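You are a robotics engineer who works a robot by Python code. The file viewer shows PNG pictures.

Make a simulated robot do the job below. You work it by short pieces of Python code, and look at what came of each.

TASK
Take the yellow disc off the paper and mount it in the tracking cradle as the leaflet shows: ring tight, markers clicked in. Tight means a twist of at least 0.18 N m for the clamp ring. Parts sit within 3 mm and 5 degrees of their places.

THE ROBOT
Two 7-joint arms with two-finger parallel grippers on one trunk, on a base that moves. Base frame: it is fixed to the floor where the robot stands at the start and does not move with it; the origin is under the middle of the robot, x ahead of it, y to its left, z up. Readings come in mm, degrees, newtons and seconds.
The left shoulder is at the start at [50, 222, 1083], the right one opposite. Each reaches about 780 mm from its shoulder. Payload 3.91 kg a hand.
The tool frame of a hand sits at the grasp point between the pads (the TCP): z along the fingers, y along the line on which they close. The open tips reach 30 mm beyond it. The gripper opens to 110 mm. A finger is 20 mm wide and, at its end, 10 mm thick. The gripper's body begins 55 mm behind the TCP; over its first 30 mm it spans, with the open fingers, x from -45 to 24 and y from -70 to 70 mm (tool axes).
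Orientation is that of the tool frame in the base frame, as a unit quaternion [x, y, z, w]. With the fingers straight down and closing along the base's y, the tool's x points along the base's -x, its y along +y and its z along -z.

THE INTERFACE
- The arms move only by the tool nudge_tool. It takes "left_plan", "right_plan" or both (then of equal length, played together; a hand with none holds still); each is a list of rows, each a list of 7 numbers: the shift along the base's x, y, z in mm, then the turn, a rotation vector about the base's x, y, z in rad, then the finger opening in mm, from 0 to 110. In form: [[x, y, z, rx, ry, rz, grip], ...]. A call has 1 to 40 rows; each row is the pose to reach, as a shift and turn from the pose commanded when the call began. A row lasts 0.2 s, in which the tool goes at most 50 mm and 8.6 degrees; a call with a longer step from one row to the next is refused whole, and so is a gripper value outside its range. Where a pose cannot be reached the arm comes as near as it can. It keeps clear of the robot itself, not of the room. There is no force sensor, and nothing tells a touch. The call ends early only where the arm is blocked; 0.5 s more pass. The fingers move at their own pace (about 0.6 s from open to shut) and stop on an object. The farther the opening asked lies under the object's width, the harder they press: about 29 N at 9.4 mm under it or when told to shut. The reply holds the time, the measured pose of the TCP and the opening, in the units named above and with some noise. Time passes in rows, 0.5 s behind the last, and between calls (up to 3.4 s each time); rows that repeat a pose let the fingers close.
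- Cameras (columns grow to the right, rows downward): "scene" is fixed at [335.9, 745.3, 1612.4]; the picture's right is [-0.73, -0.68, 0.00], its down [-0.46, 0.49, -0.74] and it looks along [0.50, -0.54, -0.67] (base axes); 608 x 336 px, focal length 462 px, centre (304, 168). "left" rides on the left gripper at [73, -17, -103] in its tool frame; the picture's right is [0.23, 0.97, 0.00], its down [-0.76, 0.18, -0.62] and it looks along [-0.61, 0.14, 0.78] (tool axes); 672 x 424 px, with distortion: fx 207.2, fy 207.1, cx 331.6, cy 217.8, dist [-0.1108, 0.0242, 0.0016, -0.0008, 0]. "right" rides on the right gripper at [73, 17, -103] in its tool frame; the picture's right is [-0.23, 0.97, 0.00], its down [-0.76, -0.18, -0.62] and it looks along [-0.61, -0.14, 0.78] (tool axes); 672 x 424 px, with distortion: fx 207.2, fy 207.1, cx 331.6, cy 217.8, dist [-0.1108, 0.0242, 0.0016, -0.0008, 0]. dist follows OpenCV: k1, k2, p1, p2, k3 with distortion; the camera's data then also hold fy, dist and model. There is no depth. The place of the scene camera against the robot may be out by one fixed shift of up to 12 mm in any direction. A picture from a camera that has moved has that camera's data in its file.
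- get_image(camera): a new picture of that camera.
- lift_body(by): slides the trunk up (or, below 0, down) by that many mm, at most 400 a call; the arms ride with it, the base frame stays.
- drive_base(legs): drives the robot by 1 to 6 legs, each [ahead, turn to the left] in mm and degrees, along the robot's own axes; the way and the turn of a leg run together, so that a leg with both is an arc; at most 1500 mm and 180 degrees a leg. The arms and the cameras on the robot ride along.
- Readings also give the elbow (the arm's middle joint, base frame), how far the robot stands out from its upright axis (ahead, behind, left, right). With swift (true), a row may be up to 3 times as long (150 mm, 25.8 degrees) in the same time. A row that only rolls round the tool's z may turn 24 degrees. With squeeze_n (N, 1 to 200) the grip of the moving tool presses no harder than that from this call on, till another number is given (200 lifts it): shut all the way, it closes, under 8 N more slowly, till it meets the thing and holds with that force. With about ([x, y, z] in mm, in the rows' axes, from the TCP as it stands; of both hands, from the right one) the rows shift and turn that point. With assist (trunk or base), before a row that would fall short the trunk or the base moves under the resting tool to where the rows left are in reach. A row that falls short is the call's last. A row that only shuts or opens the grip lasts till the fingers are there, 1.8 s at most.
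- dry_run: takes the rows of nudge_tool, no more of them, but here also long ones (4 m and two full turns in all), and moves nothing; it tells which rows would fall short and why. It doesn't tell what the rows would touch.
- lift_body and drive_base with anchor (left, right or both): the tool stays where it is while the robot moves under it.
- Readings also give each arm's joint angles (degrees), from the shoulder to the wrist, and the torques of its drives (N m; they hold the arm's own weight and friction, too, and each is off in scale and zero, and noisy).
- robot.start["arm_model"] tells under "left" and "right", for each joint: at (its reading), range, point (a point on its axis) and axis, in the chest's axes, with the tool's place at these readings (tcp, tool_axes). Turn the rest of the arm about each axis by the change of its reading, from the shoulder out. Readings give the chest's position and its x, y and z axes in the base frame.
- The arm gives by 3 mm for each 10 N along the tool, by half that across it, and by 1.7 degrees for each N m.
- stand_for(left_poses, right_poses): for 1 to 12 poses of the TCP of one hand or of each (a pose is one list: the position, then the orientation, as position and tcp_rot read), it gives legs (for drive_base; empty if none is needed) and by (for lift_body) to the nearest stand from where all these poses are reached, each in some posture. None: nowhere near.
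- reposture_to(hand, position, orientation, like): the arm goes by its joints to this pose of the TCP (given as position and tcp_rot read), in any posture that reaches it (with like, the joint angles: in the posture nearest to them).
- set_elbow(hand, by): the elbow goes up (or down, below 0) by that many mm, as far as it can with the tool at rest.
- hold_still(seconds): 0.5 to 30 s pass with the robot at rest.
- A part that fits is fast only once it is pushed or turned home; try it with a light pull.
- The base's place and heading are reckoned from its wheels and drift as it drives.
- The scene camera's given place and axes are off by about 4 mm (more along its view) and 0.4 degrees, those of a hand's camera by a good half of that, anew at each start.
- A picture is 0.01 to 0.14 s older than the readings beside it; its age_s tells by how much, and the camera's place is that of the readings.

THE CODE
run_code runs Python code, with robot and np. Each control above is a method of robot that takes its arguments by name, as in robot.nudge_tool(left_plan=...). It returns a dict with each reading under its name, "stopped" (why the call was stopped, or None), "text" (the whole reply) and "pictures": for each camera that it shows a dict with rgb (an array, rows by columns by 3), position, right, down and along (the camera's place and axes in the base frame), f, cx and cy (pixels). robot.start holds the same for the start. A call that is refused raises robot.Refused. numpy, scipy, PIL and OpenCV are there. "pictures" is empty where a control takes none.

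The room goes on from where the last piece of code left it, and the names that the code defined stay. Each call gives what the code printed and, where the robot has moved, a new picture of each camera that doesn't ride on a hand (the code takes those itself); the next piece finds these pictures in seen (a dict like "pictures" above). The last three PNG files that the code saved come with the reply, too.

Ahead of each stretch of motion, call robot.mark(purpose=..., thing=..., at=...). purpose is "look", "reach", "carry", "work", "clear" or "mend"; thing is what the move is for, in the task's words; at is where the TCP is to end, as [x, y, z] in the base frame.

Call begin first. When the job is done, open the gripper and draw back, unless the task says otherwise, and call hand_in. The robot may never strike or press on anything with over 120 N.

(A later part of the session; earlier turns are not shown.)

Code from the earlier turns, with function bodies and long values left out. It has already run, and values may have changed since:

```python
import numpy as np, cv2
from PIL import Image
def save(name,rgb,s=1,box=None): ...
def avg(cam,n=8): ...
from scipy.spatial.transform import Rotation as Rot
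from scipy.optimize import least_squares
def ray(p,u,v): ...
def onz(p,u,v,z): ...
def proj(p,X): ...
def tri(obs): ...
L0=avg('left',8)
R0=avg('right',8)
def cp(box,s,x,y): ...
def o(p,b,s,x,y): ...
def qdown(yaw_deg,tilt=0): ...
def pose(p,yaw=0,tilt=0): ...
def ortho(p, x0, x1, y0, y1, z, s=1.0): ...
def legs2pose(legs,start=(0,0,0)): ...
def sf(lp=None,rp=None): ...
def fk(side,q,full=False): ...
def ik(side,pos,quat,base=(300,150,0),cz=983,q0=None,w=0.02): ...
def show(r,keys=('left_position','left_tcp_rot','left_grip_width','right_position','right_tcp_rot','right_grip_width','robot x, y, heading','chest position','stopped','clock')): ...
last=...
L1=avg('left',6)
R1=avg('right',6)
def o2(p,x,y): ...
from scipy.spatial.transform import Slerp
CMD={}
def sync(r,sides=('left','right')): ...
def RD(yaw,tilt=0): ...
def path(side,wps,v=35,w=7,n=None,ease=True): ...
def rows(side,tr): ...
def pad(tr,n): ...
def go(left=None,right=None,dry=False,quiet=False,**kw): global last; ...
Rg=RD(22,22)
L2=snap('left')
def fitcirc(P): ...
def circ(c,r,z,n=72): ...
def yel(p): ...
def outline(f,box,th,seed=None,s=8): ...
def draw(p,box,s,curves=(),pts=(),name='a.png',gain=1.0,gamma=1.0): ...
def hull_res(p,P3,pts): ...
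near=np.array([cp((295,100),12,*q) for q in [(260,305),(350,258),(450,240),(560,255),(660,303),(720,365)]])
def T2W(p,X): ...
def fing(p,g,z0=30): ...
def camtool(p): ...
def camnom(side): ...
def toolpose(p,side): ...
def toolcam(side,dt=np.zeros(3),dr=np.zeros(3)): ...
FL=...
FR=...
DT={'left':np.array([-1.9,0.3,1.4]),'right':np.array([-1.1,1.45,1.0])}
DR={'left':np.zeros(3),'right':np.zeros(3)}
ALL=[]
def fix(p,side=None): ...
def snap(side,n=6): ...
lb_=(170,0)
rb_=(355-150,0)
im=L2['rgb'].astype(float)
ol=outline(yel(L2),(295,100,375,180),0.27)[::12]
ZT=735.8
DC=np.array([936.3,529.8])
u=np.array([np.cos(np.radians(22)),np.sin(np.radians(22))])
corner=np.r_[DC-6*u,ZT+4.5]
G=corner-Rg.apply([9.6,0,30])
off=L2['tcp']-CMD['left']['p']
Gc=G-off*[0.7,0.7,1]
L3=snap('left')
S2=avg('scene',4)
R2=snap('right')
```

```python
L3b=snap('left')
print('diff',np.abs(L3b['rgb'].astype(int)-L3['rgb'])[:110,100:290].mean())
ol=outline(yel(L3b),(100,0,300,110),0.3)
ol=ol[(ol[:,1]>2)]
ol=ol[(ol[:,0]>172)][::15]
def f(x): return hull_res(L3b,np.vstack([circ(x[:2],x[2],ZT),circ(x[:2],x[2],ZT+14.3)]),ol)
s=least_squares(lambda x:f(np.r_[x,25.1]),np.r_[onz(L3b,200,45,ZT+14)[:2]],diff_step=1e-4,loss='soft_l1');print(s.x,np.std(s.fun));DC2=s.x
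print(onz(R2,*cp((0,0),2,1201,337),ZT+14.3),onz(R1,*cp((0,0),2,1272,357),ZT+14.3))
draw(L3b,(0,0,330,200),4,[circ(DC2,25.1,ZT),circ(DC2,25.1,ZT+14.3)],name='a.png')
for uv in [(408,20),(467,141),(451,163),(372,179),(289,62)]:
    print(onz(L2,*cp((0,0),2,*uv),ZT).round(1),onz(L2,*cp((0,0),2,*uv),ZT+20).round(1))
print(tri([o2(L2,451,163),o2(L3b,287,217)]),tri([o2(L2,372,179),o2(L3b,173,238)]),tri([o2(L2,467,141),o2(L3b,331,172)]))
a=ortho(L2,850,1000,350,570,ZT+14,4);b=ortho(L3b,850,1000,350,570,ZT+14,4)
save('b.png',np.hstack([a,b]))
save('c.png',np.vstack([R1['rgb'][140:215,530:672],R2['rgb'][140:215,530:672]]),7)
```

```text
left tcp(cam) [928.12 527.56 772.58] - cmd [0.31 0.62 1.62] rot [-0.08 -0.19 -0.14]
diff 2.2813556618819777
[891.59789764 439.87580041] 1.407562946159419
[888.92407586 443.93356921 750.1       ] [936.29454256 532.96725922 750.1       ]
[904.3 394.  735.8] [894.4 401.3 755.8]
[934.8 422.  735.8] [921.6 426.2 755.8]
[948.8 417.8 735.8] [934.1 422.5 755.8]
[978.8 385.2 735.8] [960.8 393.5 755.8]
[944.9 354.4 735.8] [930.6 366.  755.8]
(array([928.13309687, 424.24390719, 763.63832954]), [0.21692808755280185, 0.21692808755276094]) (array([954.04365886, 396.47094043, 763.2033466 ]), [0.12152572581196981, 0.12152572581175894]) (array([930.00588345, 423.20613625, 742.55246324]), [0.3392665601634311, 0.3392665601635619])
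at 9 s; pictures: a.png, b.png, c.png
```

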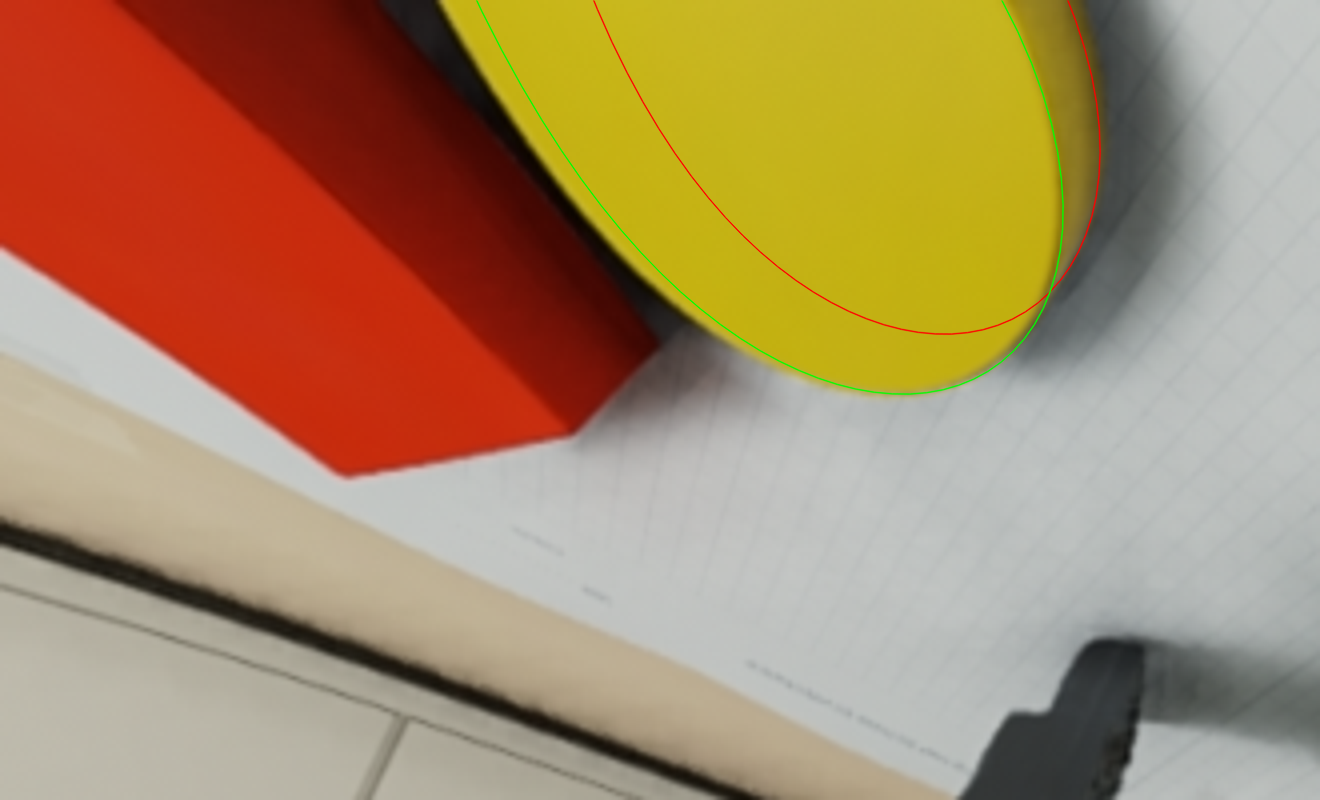

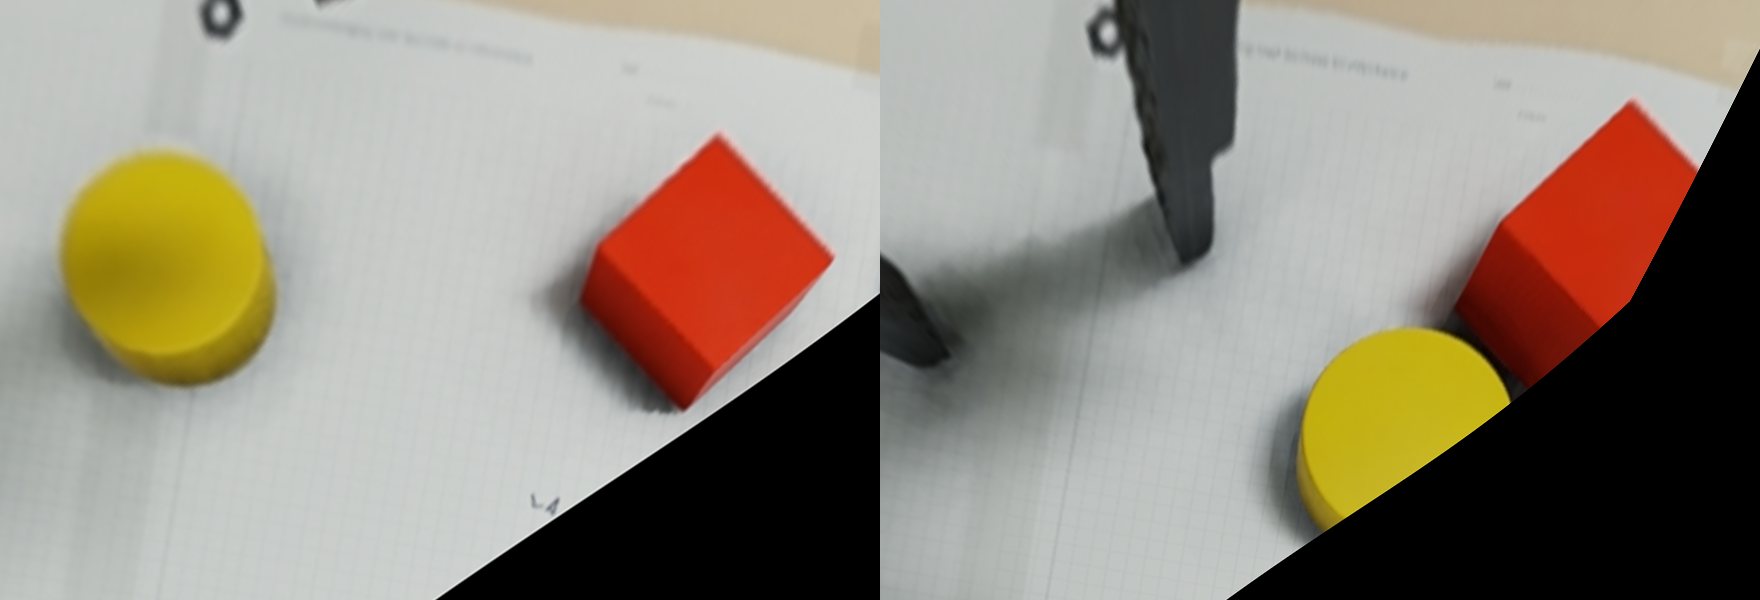

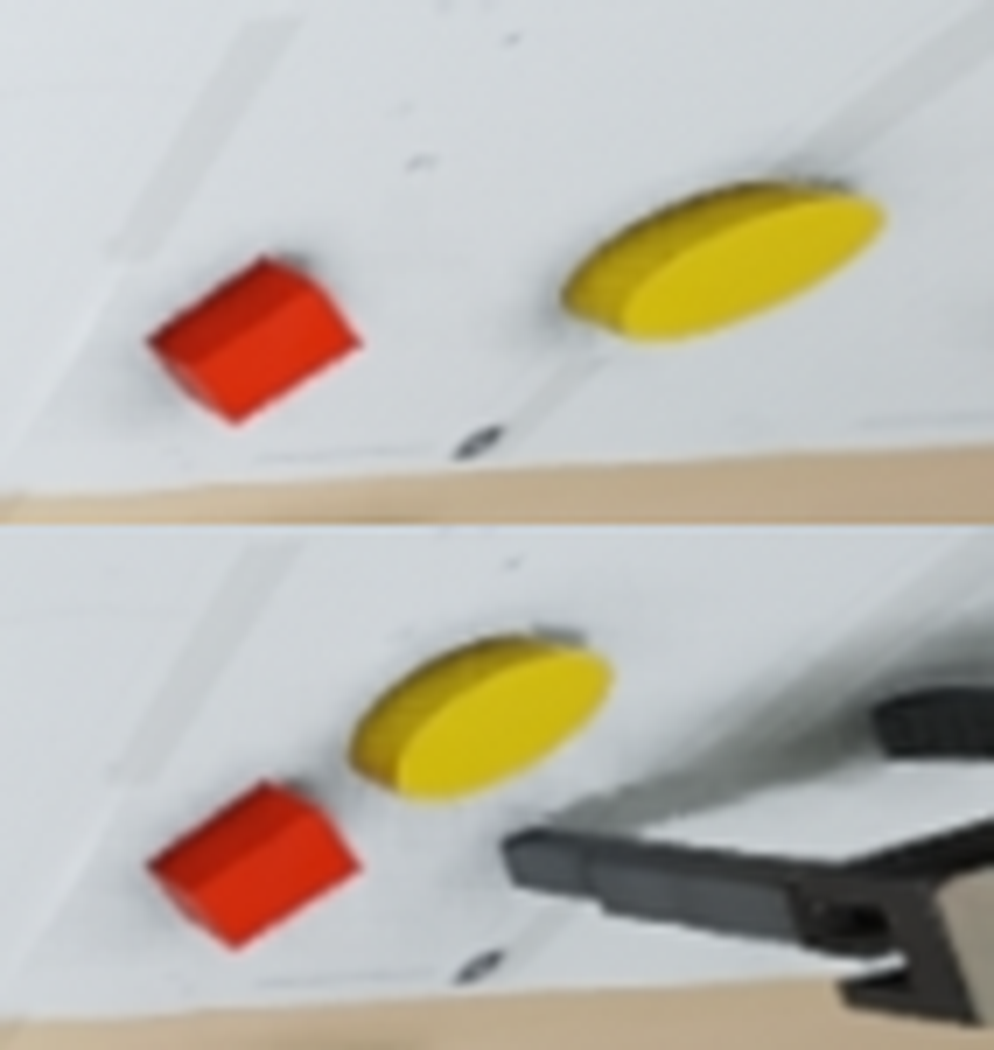

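```python
from scipy.ndimage import gaussian_filter
def hp(a,s=6):
    g=a.astype(float).mean(2);return g/(gaussian_filter(g,s)+1)-1
a=ortho(L2,820,1060,400,700,736,4);b=ortho(L3b,820,1060,400,700,736,4)
def vis(a): return np.clip(128+hp(a,8)*2500,0,255).astype(np.uint8)
Image.fromarray(vis(a)).save('a.png');Image.fromarray(vis(b)).save('b.png')
for p in (L2,L3b):
  for bx in [(850,920,500,570),(830,900,540,610),(930,1000,440,490)]:
    g=hp(ortho(p,*bx,736,4),8);g=g*np.outer(np.hanning(g.shape[0]),np.hanning(g.shape[1]))
    F=np.abs(np.fft.fftshift(np.fft.fft2(g,(4096,4096))));fr=np.fft.fftshift(np.fft.fftfreq(4096,0.25));FX,FY=np.meshgrid(fr,fr,indexing='ij')
    out=[]
    for m in ((FX>0.15)&(FX<0.27)&(abs(FY)<0.06),(FY>0.15)&(FY<0.27)&(abs(FX)<0.06)):
        i=np.argmax(F*m);out.append((round(1/np.hypot(FX.flat[i],FY.flat[i]),3),round(np.degrees(np.arctan2(FY.flat[i],FX.flat[i])),1),round(F.flat[i],1)))
    print(p['position'].round(1),bx,out)
```

```text
[813.1 461.1 919.9] (850, 920, 500, 570) [(np.float64(4.859), np.float64(-9.3), np.float64(23.3)), (np.float64(5.101), np.float64(80.5), np.float64(45.2))]
[813.1 461.1 919.9] (830, 900, 540, 610) [(np.float64(5.076), np.float64(-9.4), np.float64(30.7)), (np.float64(5.148), np.float64(80.2), np.float64(40.7))]
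[813.1 461.1 919.9] (930, 1000, 440, 490) [(np.float64(5.052), np.float64(-9.4), np.float64(12.0)), (np.float64(5.072), np.float64(80.3), np.float64(27.1))]
[837.6 473.4 839.9] (850, 920, 500, 570) [(np.float64(5.204), np.float64(-9.7), np.float64(30.7)), (np.float64(5.204), np.float64(80.3), np.float64(57.0))]
[837.6 473.4 839.9] (830, 900, 540, 610) [(np.float64(5.23), np.float64(-9.7), np.float64(36.6)), (np.float64(5.283), np.float64(80.2), np.float64(53.5))]
[837.6 473.4 839.9] (930, 1000, 440, 490) [(np.float64(5.204), np.float64(-9.7), np.float64(17.3)), (np.float64(5.355), np.float64(81.3), np.float64(36.8))]
at 9 s; pictures: a.png, b.png
```

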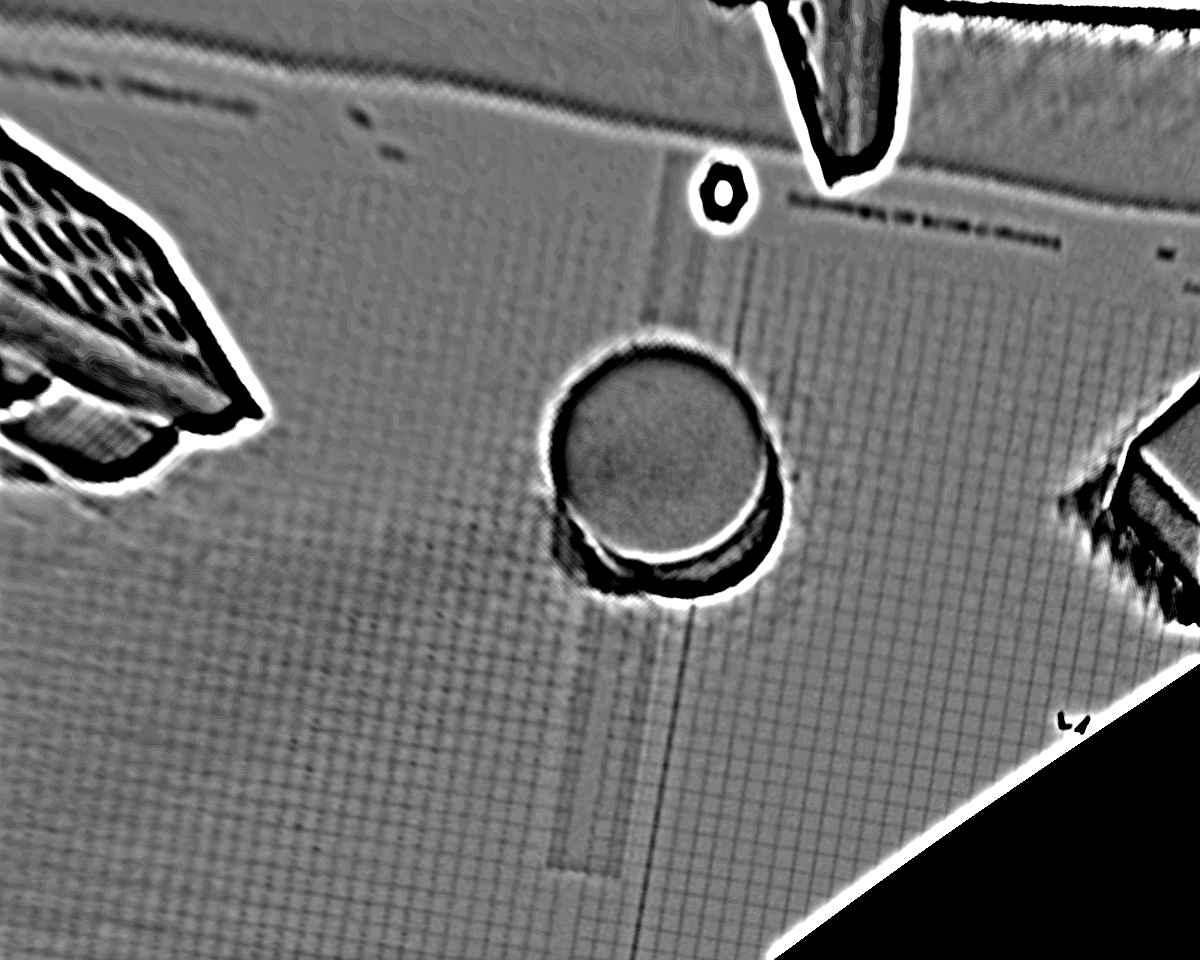

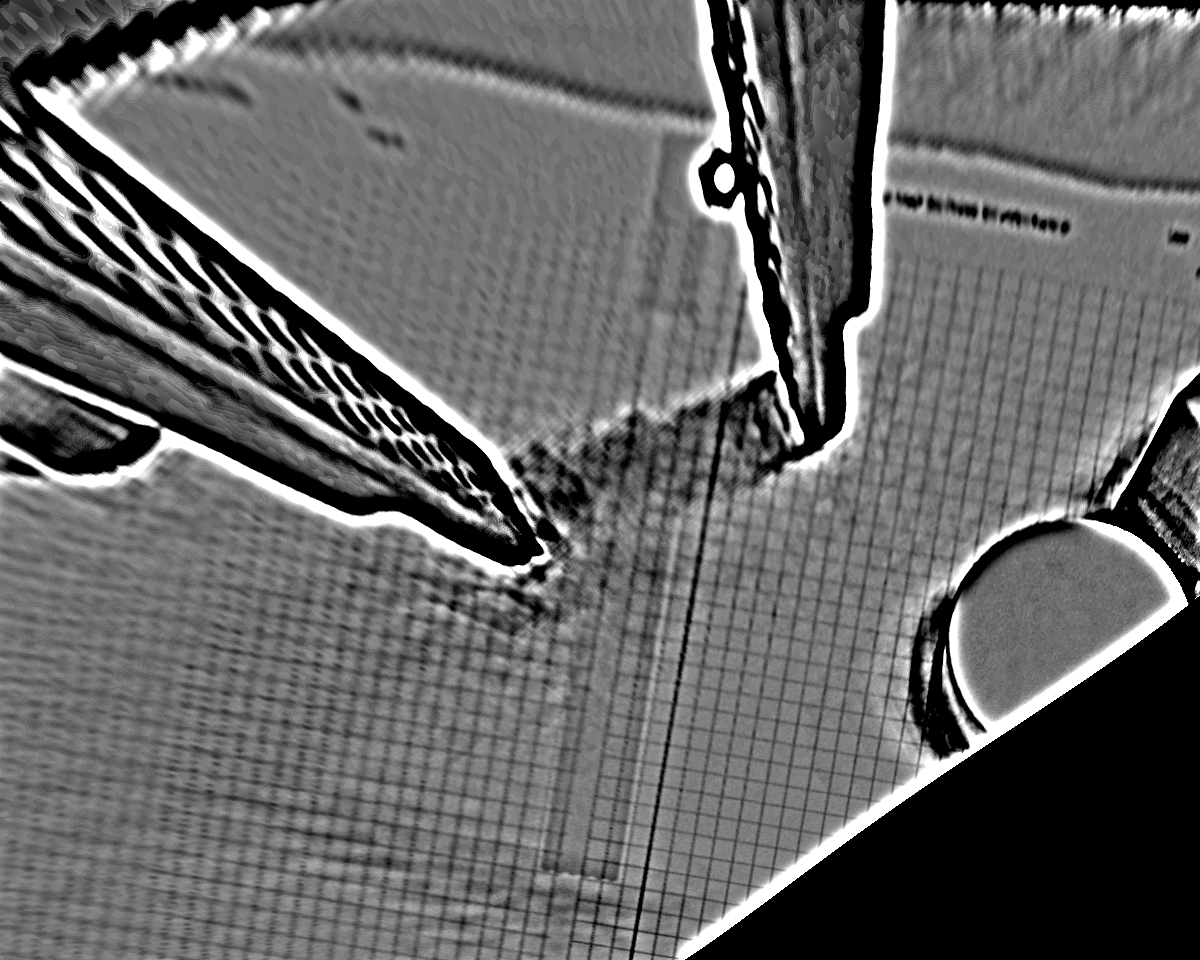

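```python
ZT=740.3
ol=outline(yel(L3b),(100,0,300,110),0.3);ol=ol[(ol[:,1]>2)&(ol[:,0]>172)][::15]
def f(x): return hull_res(L3b,np.vstack([circ(x[:2],x[2],ZT),circ(x[:2],x[2],ZT+14)]),ol)
s=least_squares(lambda x:f(np.r_[x,24.7]),[890,440],diff_step=1e-4,loss='soft_l1');print(s.x,np.std(s.fun));DC2=s.x
Rg=RD(112,0)
c=CMD['left']
tr=path('left',[(c['p']+[-12,-8,45],Slerp([0,1],Rot.concatenate([c['R'],Rg]))(0.2),70),(np.r_[DC2,835],Rg,70)],w=8)
print(len(tr))
r=go(left=tr+[(np.r_[DC2,774],Rg,66)],dry=True)
print(ik('left',np.r_[DC2,774],Rg.as_quat(),(301,79,-1.04),1085,np.array(last['left_joint angles'])))
```

```text
[888.779901   440.59576999] 0.9108955540423728
16
every row is in reach
(array([ 77.4,  34.7, -90.7,  39.3, -90.5,  77. , -62.3]), np.float64(0.0), np.float64(0.0), array([ 608.,  449., 1029.]))
at 9 s; pictures: scene
```

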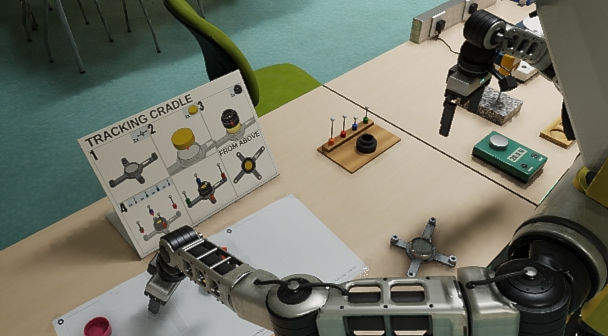

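```python
robot.mark(purpose='mend',thing='yellow disc',at=[float(DC2[0]),float(DC2[1]),775.])
go(left=tr)
L4=snap('left');save('left.png',L4['rgb'],2)
draw(L4,(230,60,440,240),6,[circ(DC2,24.7,ZT),circ(DC2,24.7,ZT+14)],name='a.png')
```

```text
left pos [888.7, 441.2, 833.4] err [-0.1  0.6 -1.6] rot err [ 0.03 -0.16 -0.24] grip 69.5 
  q [83.8, 38.3, -90.5, 45.6, -90.5, 83.5, -59.8] tau [14.03, 0.2, 4.86, 0.03, 0.08, -0.06, 0.01]
stopped None chest [301.0, 79.0, 1085.0] t 12.7
left tcp(cam) [889.96 440.96 835.27] - cmd [1.18 0.36 0.27] rot [-0.02 -0.   -0.25]
at 13 s; pictures: scene, left.png, a.png
```

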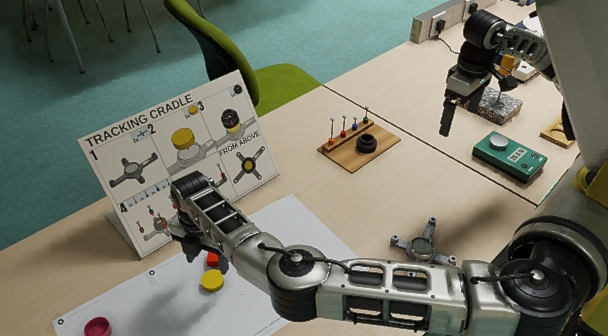

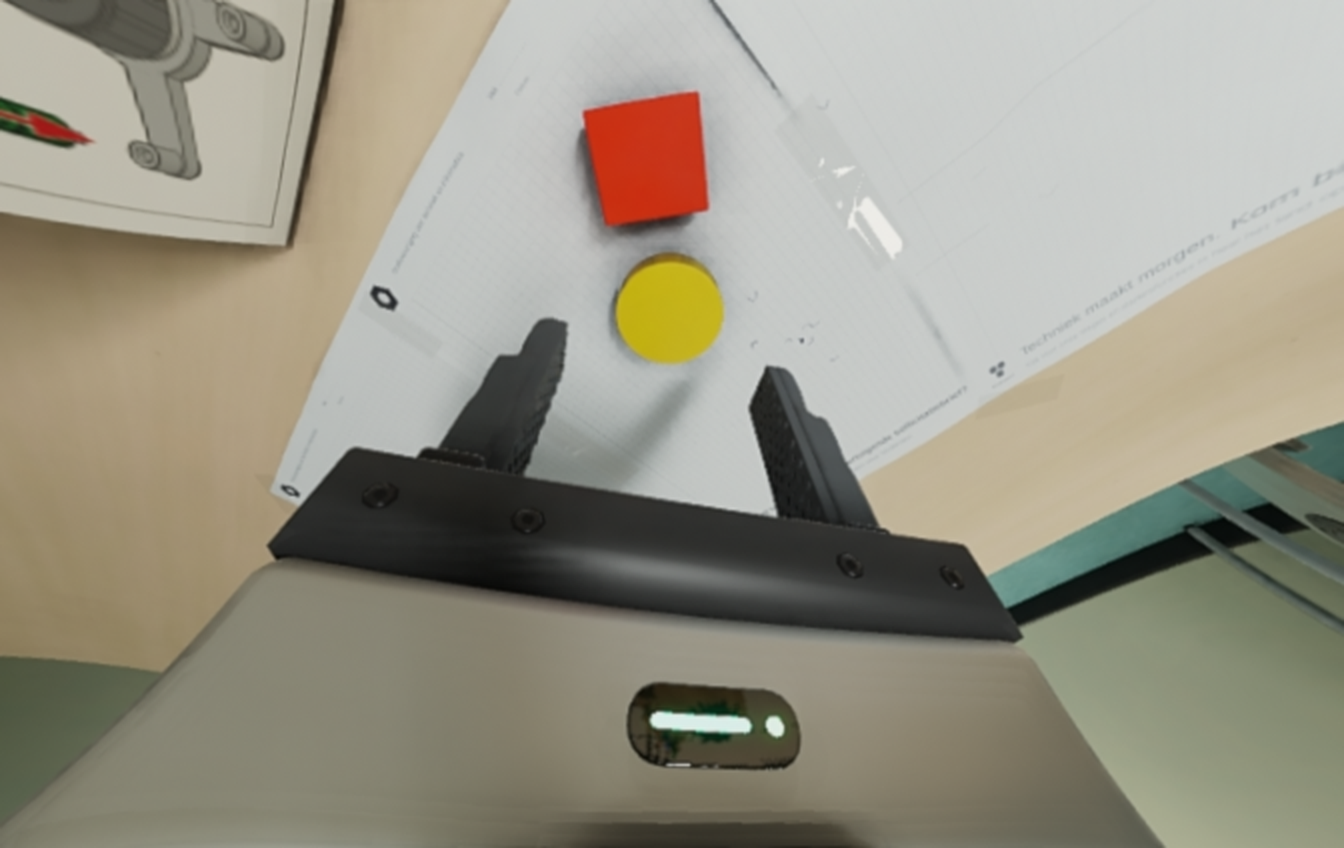

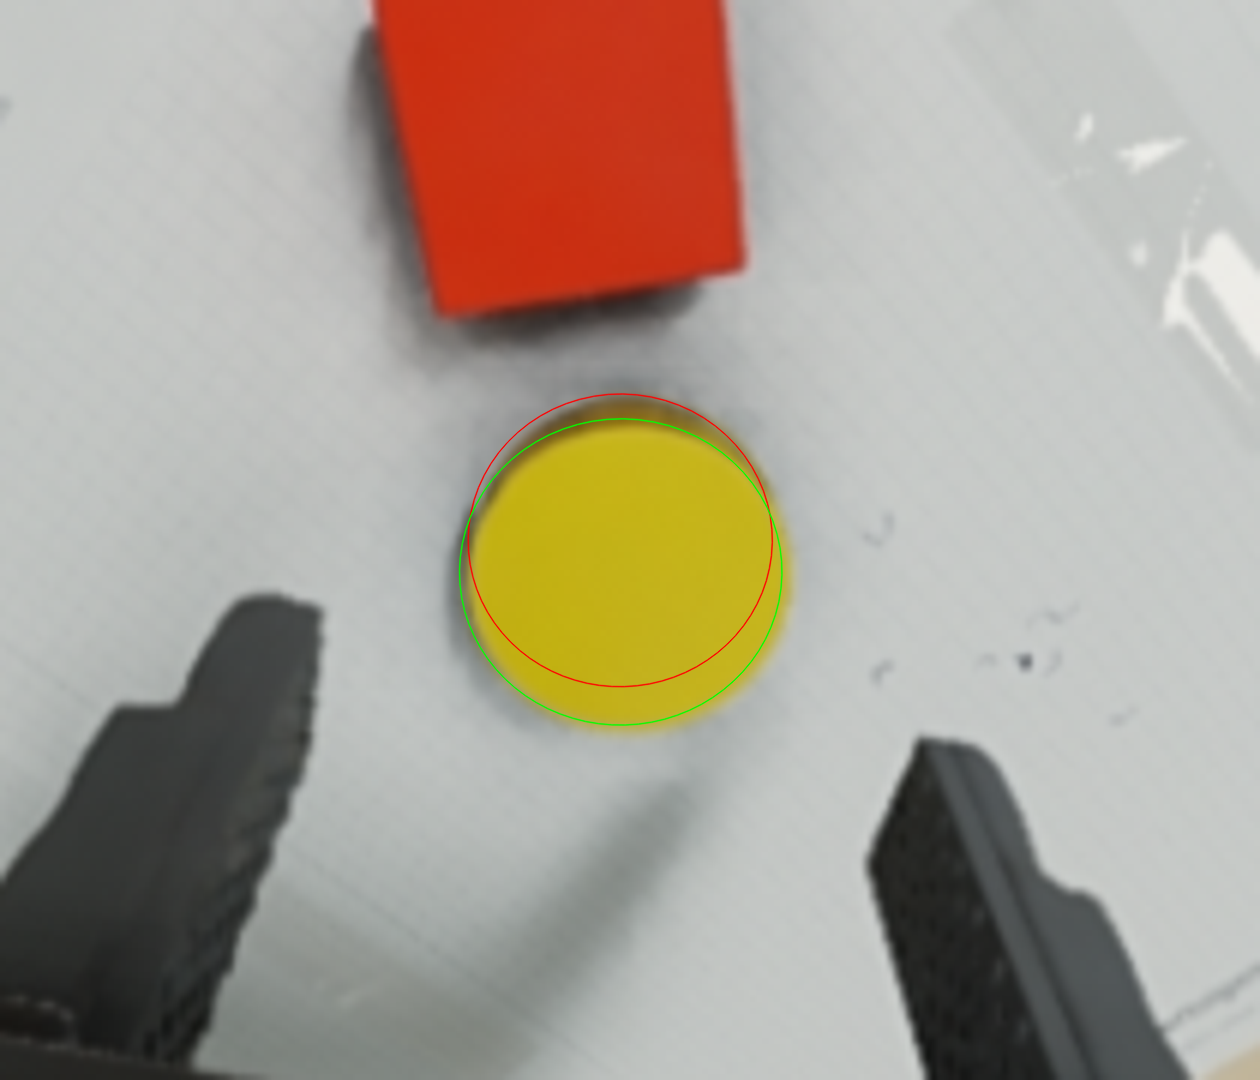

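```python
V={'L0':L0,'R0':R0,'L1':L1,'R1':R1,'L2':L2,'L3':L3b,'L4':L4}
def dark_centroid(p,uv,r=6):
    g=p['rgb'].astype(float).mean(2);u,v=uv
    for it in range(3):
        x0,y0=int(round(u)),int(round(v));a=g[y0-r:y0+r+1,x0-r:x0+r+1]
        bg=np.percentile(a,75);w=np.clip(bg-a-0.15*(bg-a.min()),0,None);Y,X=np.mgrid[y0-r:y0+r+1,x0-r:x0+r+1]
        u,v=(w*X).sum()/w.sum(),(w*Y).sum()/w.sum()
    return (u,v)
def h2(x,y): return cp((0,0),2,x,y)
def red(p):
    im=p['rgb'].astype(float);return (im[...,0]-im[...,1])/(im.sum(2)+30)
def corner(p,uv,f=None,w=4):
    g=(p['rgb'][...,1] if f is None else f).astype(np.float32)
    return tuple(cv2.cornerSubPix(g,np.array([[uv]],np.float32),(w,w),(-1,-1),(3,50,1e-3))[0,0].astype(float))
OB={}
def add(n,v,uv): OB.setdefault(n,{})[v]=tuple(uv)
for v,uv,r in [('L1',(688,459),4),('R1',(1051,414),5),('L2',(195,83),15)]: add('m1',v,dark_centroid(V[v],h2(*uv),r))
for v,uv,r in [('L1',(808,495),4),('R1',(1196,406),5),('L2',(590,335),6),('L4',(384,298),10)]: add('m2',v,dark_centroid(V[v],h2(*uv),r))
add('m2','L3',cp((230,110),6,297,598))
for v,uv,r in [('L2',(768,452),3),('L4',(290,491),5)]: add('m3',v,dark_centroid(V[v],h2(*uv),r))
for v,uv,r in [('L1',(787,280),4),('R1',(1206,163),6),('L4',(998,369),6)]: add('logo',v,dark_centroid(V[v],h2(*uv),r))
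for n,l in {'b1':[('L2',(451,163)),('L3',(287,217)),('L4',(709,209))],'b2':[('L2',(372,179)),('L3',(173,238)),('L4',(606,226))],'b3':[('L2',(289,62)),('L4',(584,111))]}.items():
    for v,uv in l: add(n,v,corner(V[v],h2(*uv)))
# L4 sees the block from the other side: find the matching corners
for k in ['b1','b2','b3']:
    print(k,proj(L4,onz(L2,*OB[k]['L2'],762))*2)
```

```text
b1 [[603.4689122 226.1137358]]
b2 [[583.76579094 123.10528025]]
b3 [[695.97053154 103.31930617]]
at 13 s; pictures: none, as the robot has not moved
```

```python
add('b1','L4',corner(L4,h2(606,226)));add('b2','L4',corner(L4,h2(584,111)));add('b3','L4',corner(L4,h2(698,92)))
for n,a,b in [('sR',(88,275),(1007,483)),('sB',(485,492),(1424,537)),('sG',(739,182),(1720,66))]:
    add(n,'L1',cp(lb_,6,*a));add(n,'R1',cp(rb_,6,*b))
add('pc','L1',h2(613,183));add('pc','R1',h2(987,154))
for n in OB:
    X,e=tri([(V[v],)+uv for v,uv in OB[n].items()]);print(n,X.round(1),list(OB[n]),np.round(e,2))
ims=[]
for n in ['b1','b2','b3','m2']:
    row=[]
    for v in ['L2','L3','L4']:
        if v in OB[n]:
            u_,v_=OB[n][v];bx=(int(u_)-15,int(v_)-15,int(u_)+15,int(v_)+15);row.append(draw(V[v],bx,10,pts=[(u_,v_),(u_,v_)],name=None))
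        else: row.append(np.zeros((300,300,3),np.uint8))
    ims.append(np.vstack(row))
Image.fromarray(np.hstack(ims)).save('a.png')
```

```text
m1 [978.3 320.2 738.2] ['L1', 'R1', 'L2'] [1.37 2.42 1.06]
m2 [1010.8  517.9  738.6] ['L1', 'R1', 'L2', 'L4', 'L3'] [0.89 3.38 1.46 1.17 0.13]
m3 [1048.2  731.   728.2] ['L2', 'L4'] [0.67 0.67]
logo [712.2 359.2 739.6] ['L1', 'R1', 'L4'] [0.9  0.83 0.21]
b1 [932.4 421.8 761. ] ['L2', 'L3', 'L4'] [0.18 0.33 0.15]
b2 [958.3 393.8 759.9] ['L2', 'L3', 'L4'] [1.17 0.78 0.66]
b3 [928.8 365.8 758.4] ['L2', 'L4'] [0.79 0.79]
sR [625.1 -33.4 760. ] ['L1', 'R1'] [0.12 0.12]
sB [660.7  75.1 759.9] ['L1', 'R1'] [0.11 0.11]
sG [575.4 138.5 761.4] ['L1', 'R1'] [0.08 0.08]
pc [660.8 170.2 741.6] ['L1', 'R1'] [0.59 0.59]
at 13 s; pictures: a.png
```

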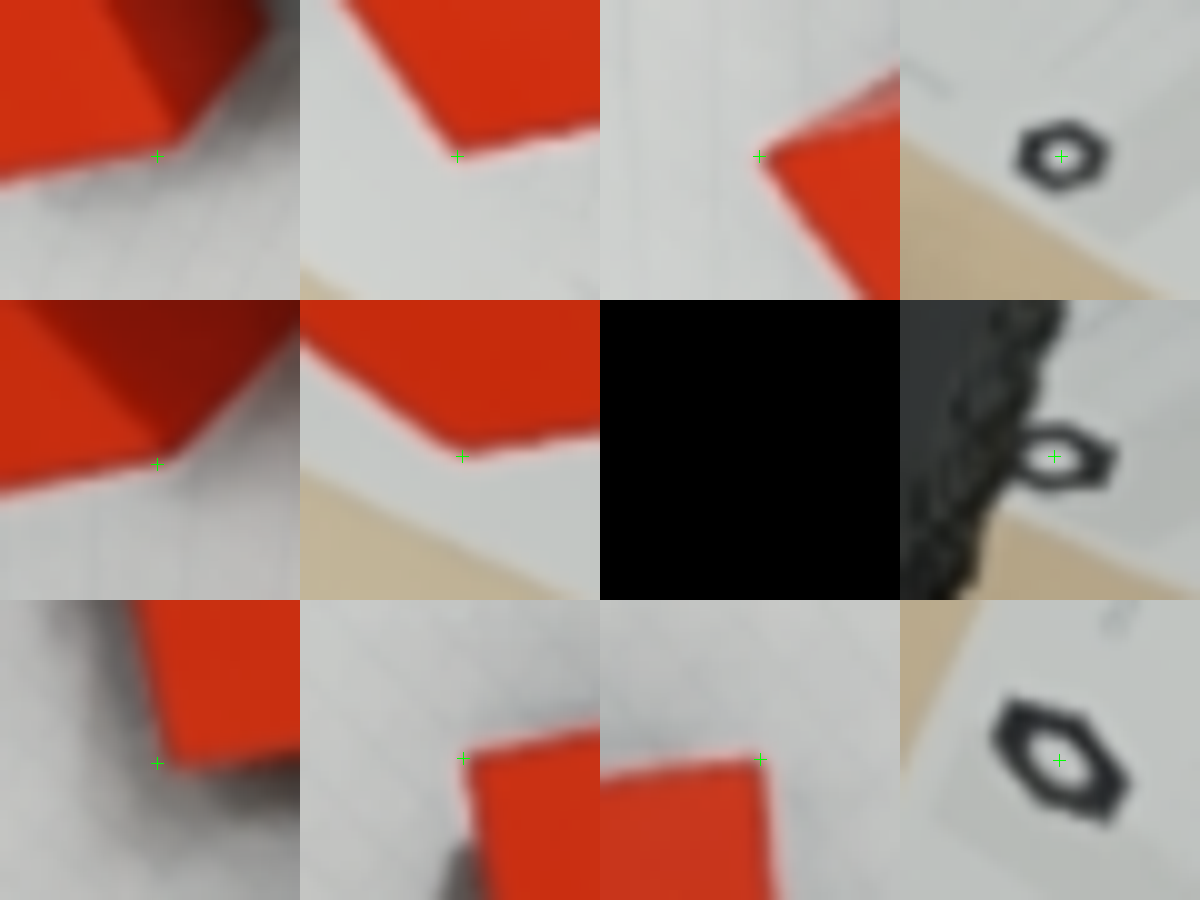

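```python
for v,d in [('L2',(2.3,-0.7)),('L3',(2.0,-0.6)),('L4',(1.2,0.8))]:
    OB['b1'][v]=tuple(np.array(OB['b1'][v])+d)
ZG={'m1':'T','m2':'T','m3':'T','logo':'T','pc':'T','b1':'B','b2':'B','b3':'B','sR':'S','sB':'S','sG':'S','sO':'S'}
SIG={'pc':1.0,'m3':0.6}
FING={'left':FL,'right':FR}
def ba(OB,verbose=True,sp=0.25,sr=0.05):
    names=[n for n in OB if len(OB[n])>1];vs=sorted({v for n in names for v in OB[n]});gs=sorted({ZG[n] for n in names if n in ZG})
    X0=np.array([tri([(V[v],)+uv for v,uv in OB[n].items()])[0] for n in names])
    g0=[np.mean([X0[i,2] for i,n in enumerate(names) if ZG.get(n)==g]) for g in gs]
    x0=np.r_[DT['left'],np.degrees(DR['left']),DT['right'],np.degrees(DR['right']),9.5,0.9,30,g0,X0.ravel(),np.zeros(6*len(vs))]
    ng=len(gs);i0=15+ng;i1=i0+X0.size
    def cams(x):
        tc={'left':toolcam('left',x[0:3],np.radians(x[3:6])),'right':toolcam('right',x[6:9],np.radians(x[9:12]))};out={}
        for k,v in enumerate(vs):
            p=V[v];e=x[i1+6*k:i1+6*k+6];R=Rot.from_rotvec(np.radians(e[3:]))*p['rot'];c=tc[p['side']];q=dict(c)
            q['position']=p['tcp']+e[:3]+R.apply(c['position'])
            for kk in('right','down','along'):q[kk]=R.apply(c[kk])
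            out[v]=q
        return tc,out
    def f(x,rep=False):
        tc,C=cams(x);X=x[i0:i1].reshape(-1,3);r=[]
        for i,n in enumerate(names):
            for v,uv in OB[n].items():
                e=proj(C[v],X[i])[0]-uv;r.append(e/SIG.get(n,0.35))
                if rep and np.abs(e).max()>0.6: print('  big',n,v,e.round(2))
            if n in ZG: r.append([(X[i,2]-x[15+gs.index(ZG[n])])/(0.7 if ZG[n]=='T' else 0.2)])
        for sd in FING:
            for sy,sx,g,uv in FING[sd]: r.append((proj(tc[sd],[sx*x[12],sy*(g/2+x[13]),x[14]])[0]-uv)/0.3)
        r+= [x[0:3]/1.5,x[6:9]/1.5,x[3:6]/0.2,x[9:12]/0.2,[(x[14]-30)/0.4],[(x[13]-0.5)/1]]
        e=x[i1:].reshape(-1,6);r+=[e[:,:3].ravel()/sp,e[:,3:].ravel()/sr]
        return np.concatenate(r)
    s=least_squares(f,x0,loss='soft_l1',f_scale=2);x=s.x;f(x,verbose)
    sd=np.sqrt(np.diag(np.linalg.inv(s.jac.T@s.jac)))
    print('cost',round(s.cost,1),'n',len(s.fun)-len(x));print('left',x[0:6].round(2),sd[0:6].round(2));print('right',x[6:12].round(2),sd[6:12].round(2));print('finger',x[12:15].round(2),{g:(round(x[15+i],2),round(sd[15+i],2)) for i,g in enumerate(gs)})
    PT={n:x[i0+3*i:i0+3*i+3] for i,n in enumerate(names)}
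    if verbose:
        for i,n in enumerate(names): print(' ',n,PT[n].round(2),sd[i0+3*i:i0+3*i+3].round(2))
    return x,PT
def apply_ba(x):
    DT['left']=x[0:3].copy();DR['left']=np.radians(x[3:6]);DT['right']=x[6:9].copy();DR['right']=np.radians(x[9:12])
    for p in ALL: fix(p)
x,PT=ba(OB)
```

```text
big m3 L2 [-1.67  1.59]
  big m3 L4 [0.71 0.68]
cost 28.2 n 54
left [-1.59  0.52  0.94  0.09 -0.06  0.02] [0.36 0.28 0.49 0.08 0.09 0.07]
right [-1.13  2.12  0.83  0.12  0.04 -0.18] [0.41 0.29 0.54 0.08 0.11 0.07]
finger [ 9.56  1.05 29.9 ] {'B': (np.float64(760.44), np.float64(0.53)), 'S': (np.float64(761.07), np.float64(1.08)), 'T': (np.float64(738.94), np.float64(0.71))}
  m1 [976.72 319.48 739.33] [0.58 0.57 0.71]
  m2 [1009.75  517.73  739.15] [0.6  0.4  0.67]
  m3 [1042.66  718.15  738.24] [1.4  2.46 1.06]
  logo [711.41 359.12 738.86] [0.54 0.47 0.69]
  b1 [931.59 422.17 760.52] [0.3  0.33 0.53]
  b2 [958.33 393.29 760.46] [0.33 0.41 0.53]
  b3 [928.6  365.75 760.35] [0.31 0.45 0.56]
  sR [624.71 -33.59 761.07] [0.6  0.55 1.09]
  sB [660.13  74.77 761.05] [0.59 0.55 1.08]
  sG [574.72 138.25 761.08] [0.52 0.61 1.08]
  pc [660.4  170.59 739.05] [1.2  1.37 0.98]
at 13 s; pictures: none, as the robot has not moved
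```

```python
apply_ba(x);ZT=739.3
ol=outline(yel(L4),(295,115,375,195),0.27)[::12]
ol2=outline(yel(L3b),(100,0,300,110),0.3);ol2=ol2[(ol2[:,1]>2)&(ol2[:,0]>200)][::25]
def f(x):
    P3=np.vstack([circ(x[:2],x[2],ZT),circ(x[:2],x[2],x[3])]);return np.r_[hull_res(L4,P3,ol),hull_res(L3b,P3,ol2)*0.5]
s=least_squares(f,[889,440,25,753.5],diff_step=1e-4,loss='soft_l1');print(s.x,np.std(s.fun));DC2=s.x[:2]
off=L4['tcp']-CMD['left']['p']
G=np.r_[DC2,ZT+4.5+30]
robot.mark(purpose='reach',thing='yellow disc',at=list(map(float,G)))
go(left=path('left',[(G-off*[1,1,0]-[0,0,0.7],Rg,64)],v=25))
L5=snap('left')
draw(L5,(230,110,440,260),6,[circ(DC2,s.x[2],ZT),circ(DC2,s.x[2],s.x[3])],name='a.png')
```

```text
[887.48583578 440.6023867   24.34571458 756.45331443] 0.36632494921646874
left pos [887.9, 440.0, 773.4] err [ 1.6 -0.2  0.3] rot err [-0.   -0.   -0.24] grip 64.6 
  q [77.3, 35.4, -90.6, 40.5, -90.6, 77.0, -62.1] tau [14.2, 0.54, 4.14, 0.14, 0.1, -0.04, -0.01]
stopped None chest [300.9, 79.0, 1085.0] t 14.4
left tcp(cam) [887.88 440.57 773.05] - cmd [ 1.57  0.33 -0.05] rot [-0.05  0.14 -0.31]
at 14 s; pictures: scene, a.png
```

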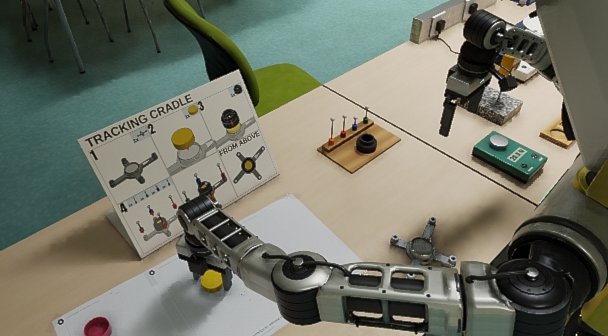

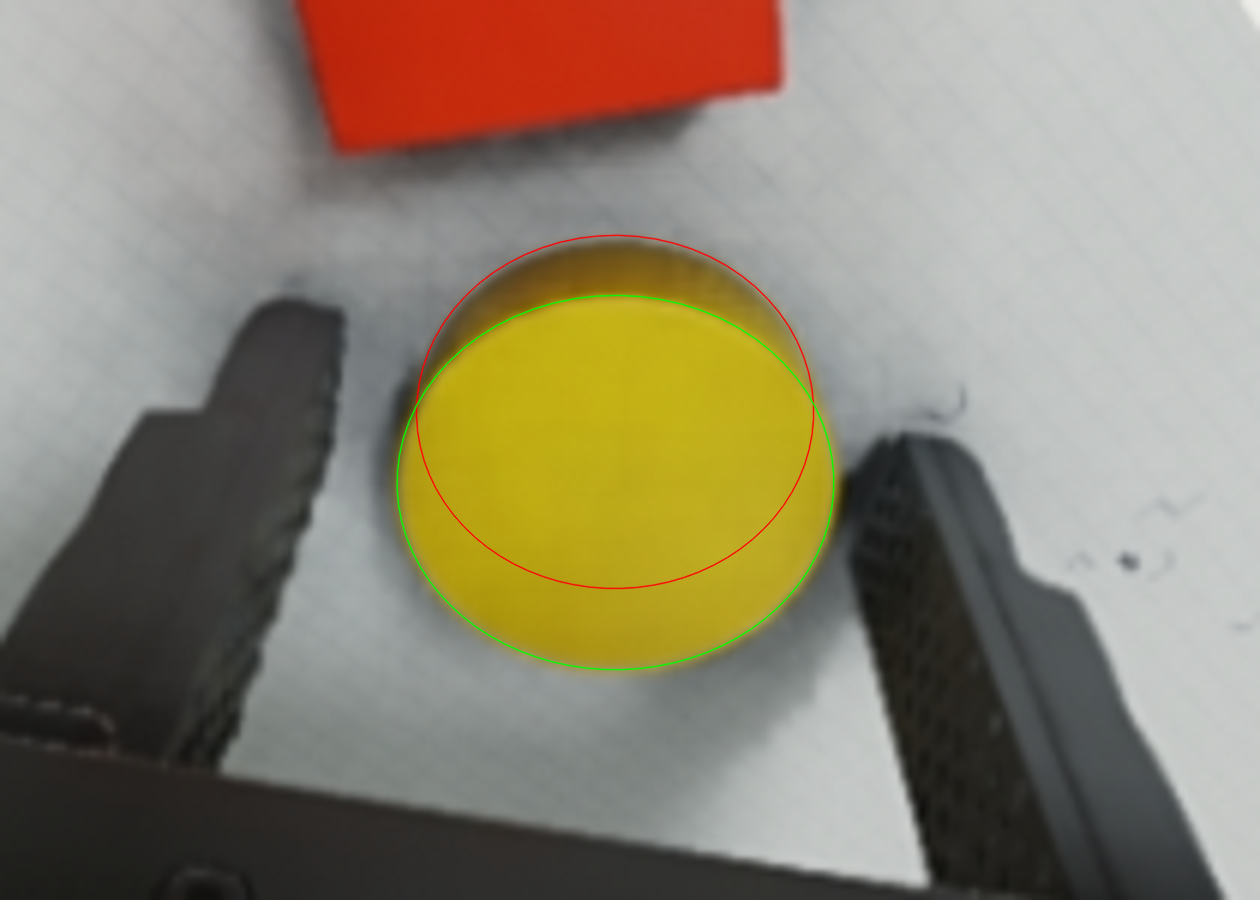

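```python
c=CMD['left'];p0=c['p']+[0,0,2]
go(left=[(p0,Rg,56),(p0,Rg,0),(p0,Rg,0),(p0,Rg,0)],squeeze_n=18)
L6=snap('left')
draw(L6,(230,110,440,260),6,[circ(DC2,s.x[2],ZT),circ(DC2,s.x[2],s.x[3])],name='a.png')
```

```text
left pos [887.8, 438.8, 776.0] err [ 1.5 -1.4  0.9] rot err [-0.16 -0.03 -0.4 ] grip 48.1 
  q [77.6, 35.6, -90.6, 40.8, -90.6, 77.3, -61.9] tau [14.29, 0.71, 3.96, 0.04, 0.01, -0.05, 0.07]
stopped None chest [300.9, 79.0, 1085.0] t 15.9
left tcp(cam) [888.54 440.55 775.69] - cmd [2.24 0.31 0.59] rot [-0.02  0.01 -0.35]
at 16 s; pictures: scene, a.png
```

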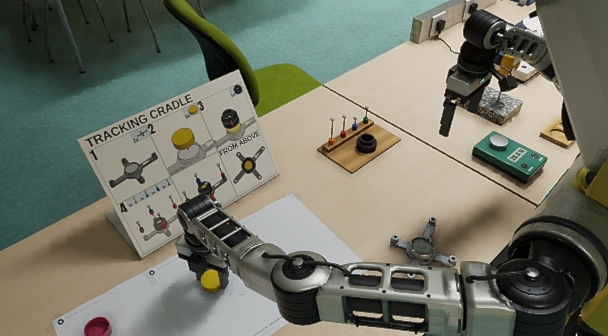

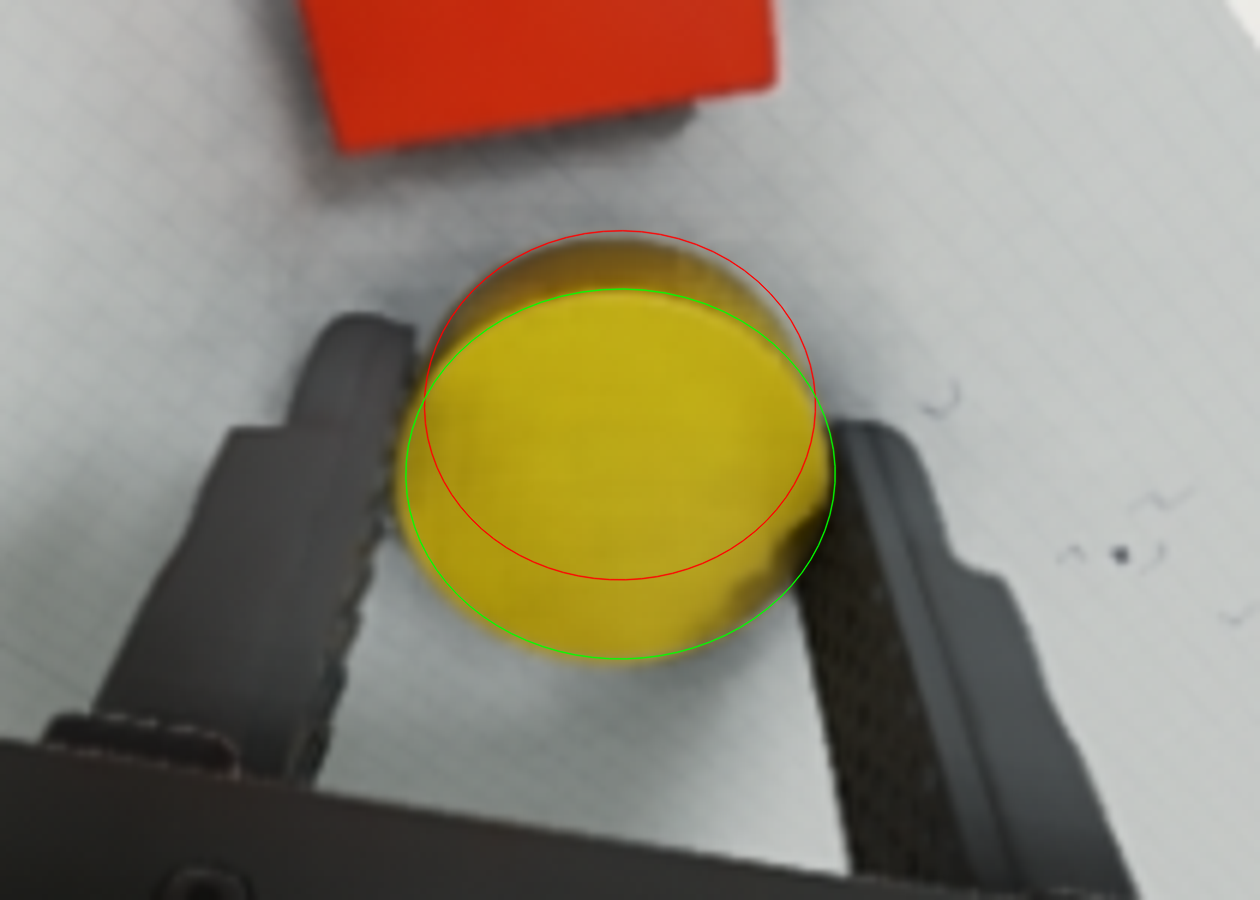

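```python
DZ=L6['tcp'][2]-ZT-0.2
HUB=np.array([597.5,57.3])
c=CMD['left']
trL=path('left',[(c['p']+[-8,-3,45],None,0),(np.r_[790,290,870],None,0),(np.r_[HUB+[0,0],842],RD(106),0)],v=38)
trR=path('right',[(np.array([895,-158,900.]),RD(-6),90)],n=len(trL)-3)
print(len(trL));r=go(left=trL,right=trR,dry=True)
if 'every row is in reach' in r['text']:
    robot.mark(purpose='carry',thing='yellow disc',at=[597.5,57.3,793.])
    go(left=trL,right=trR)
    L7=snap('left');R3=snap('right');save('left.png',L7['rgb'],2);save('right.png',R3['rgb'],2)
```

```text
19
every row is in reach
left pos [598.7, 57.0, 842.0] err [ 1.2 -0.3  0. ] rot err [ 0.16  0.02 -0.06] grip 48.1 
  q [85.2, 12.7, -95.0, 115.6, -96.8, 86.8, 30.2] tau [10.14, -0.44, 6.25, 1.23, -0.03, -0.16, 0.14]
right pos [894.6, -157.4, 898.8] err [-0.4  0.6 -1.2] rot err [-0.23 -0.1   0.16] grip 90.9 
  q [89.5, 24.9, -86.2, 50.4, -92.9, 92.5, -149.8] tau [16.39, 0.95, 6.47, 1.94, 0.07, -0.02, 0.23]
stopped None chest [300.4, 78.4, 1079.3] t 20.1
left tcp(cam) [598.9   57.26 843.65] - cmd [ 1.4  -0.04  1.65] rot [ 0.25 -0.06 -0.05]
right tcp(cam) [ 896.62 -157.42  900.46] - cmd [1.62 0.58 0.46] rot [-0.14 -0.    0.21]
at 20 s; pictures: scene, left.png, right.png
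```

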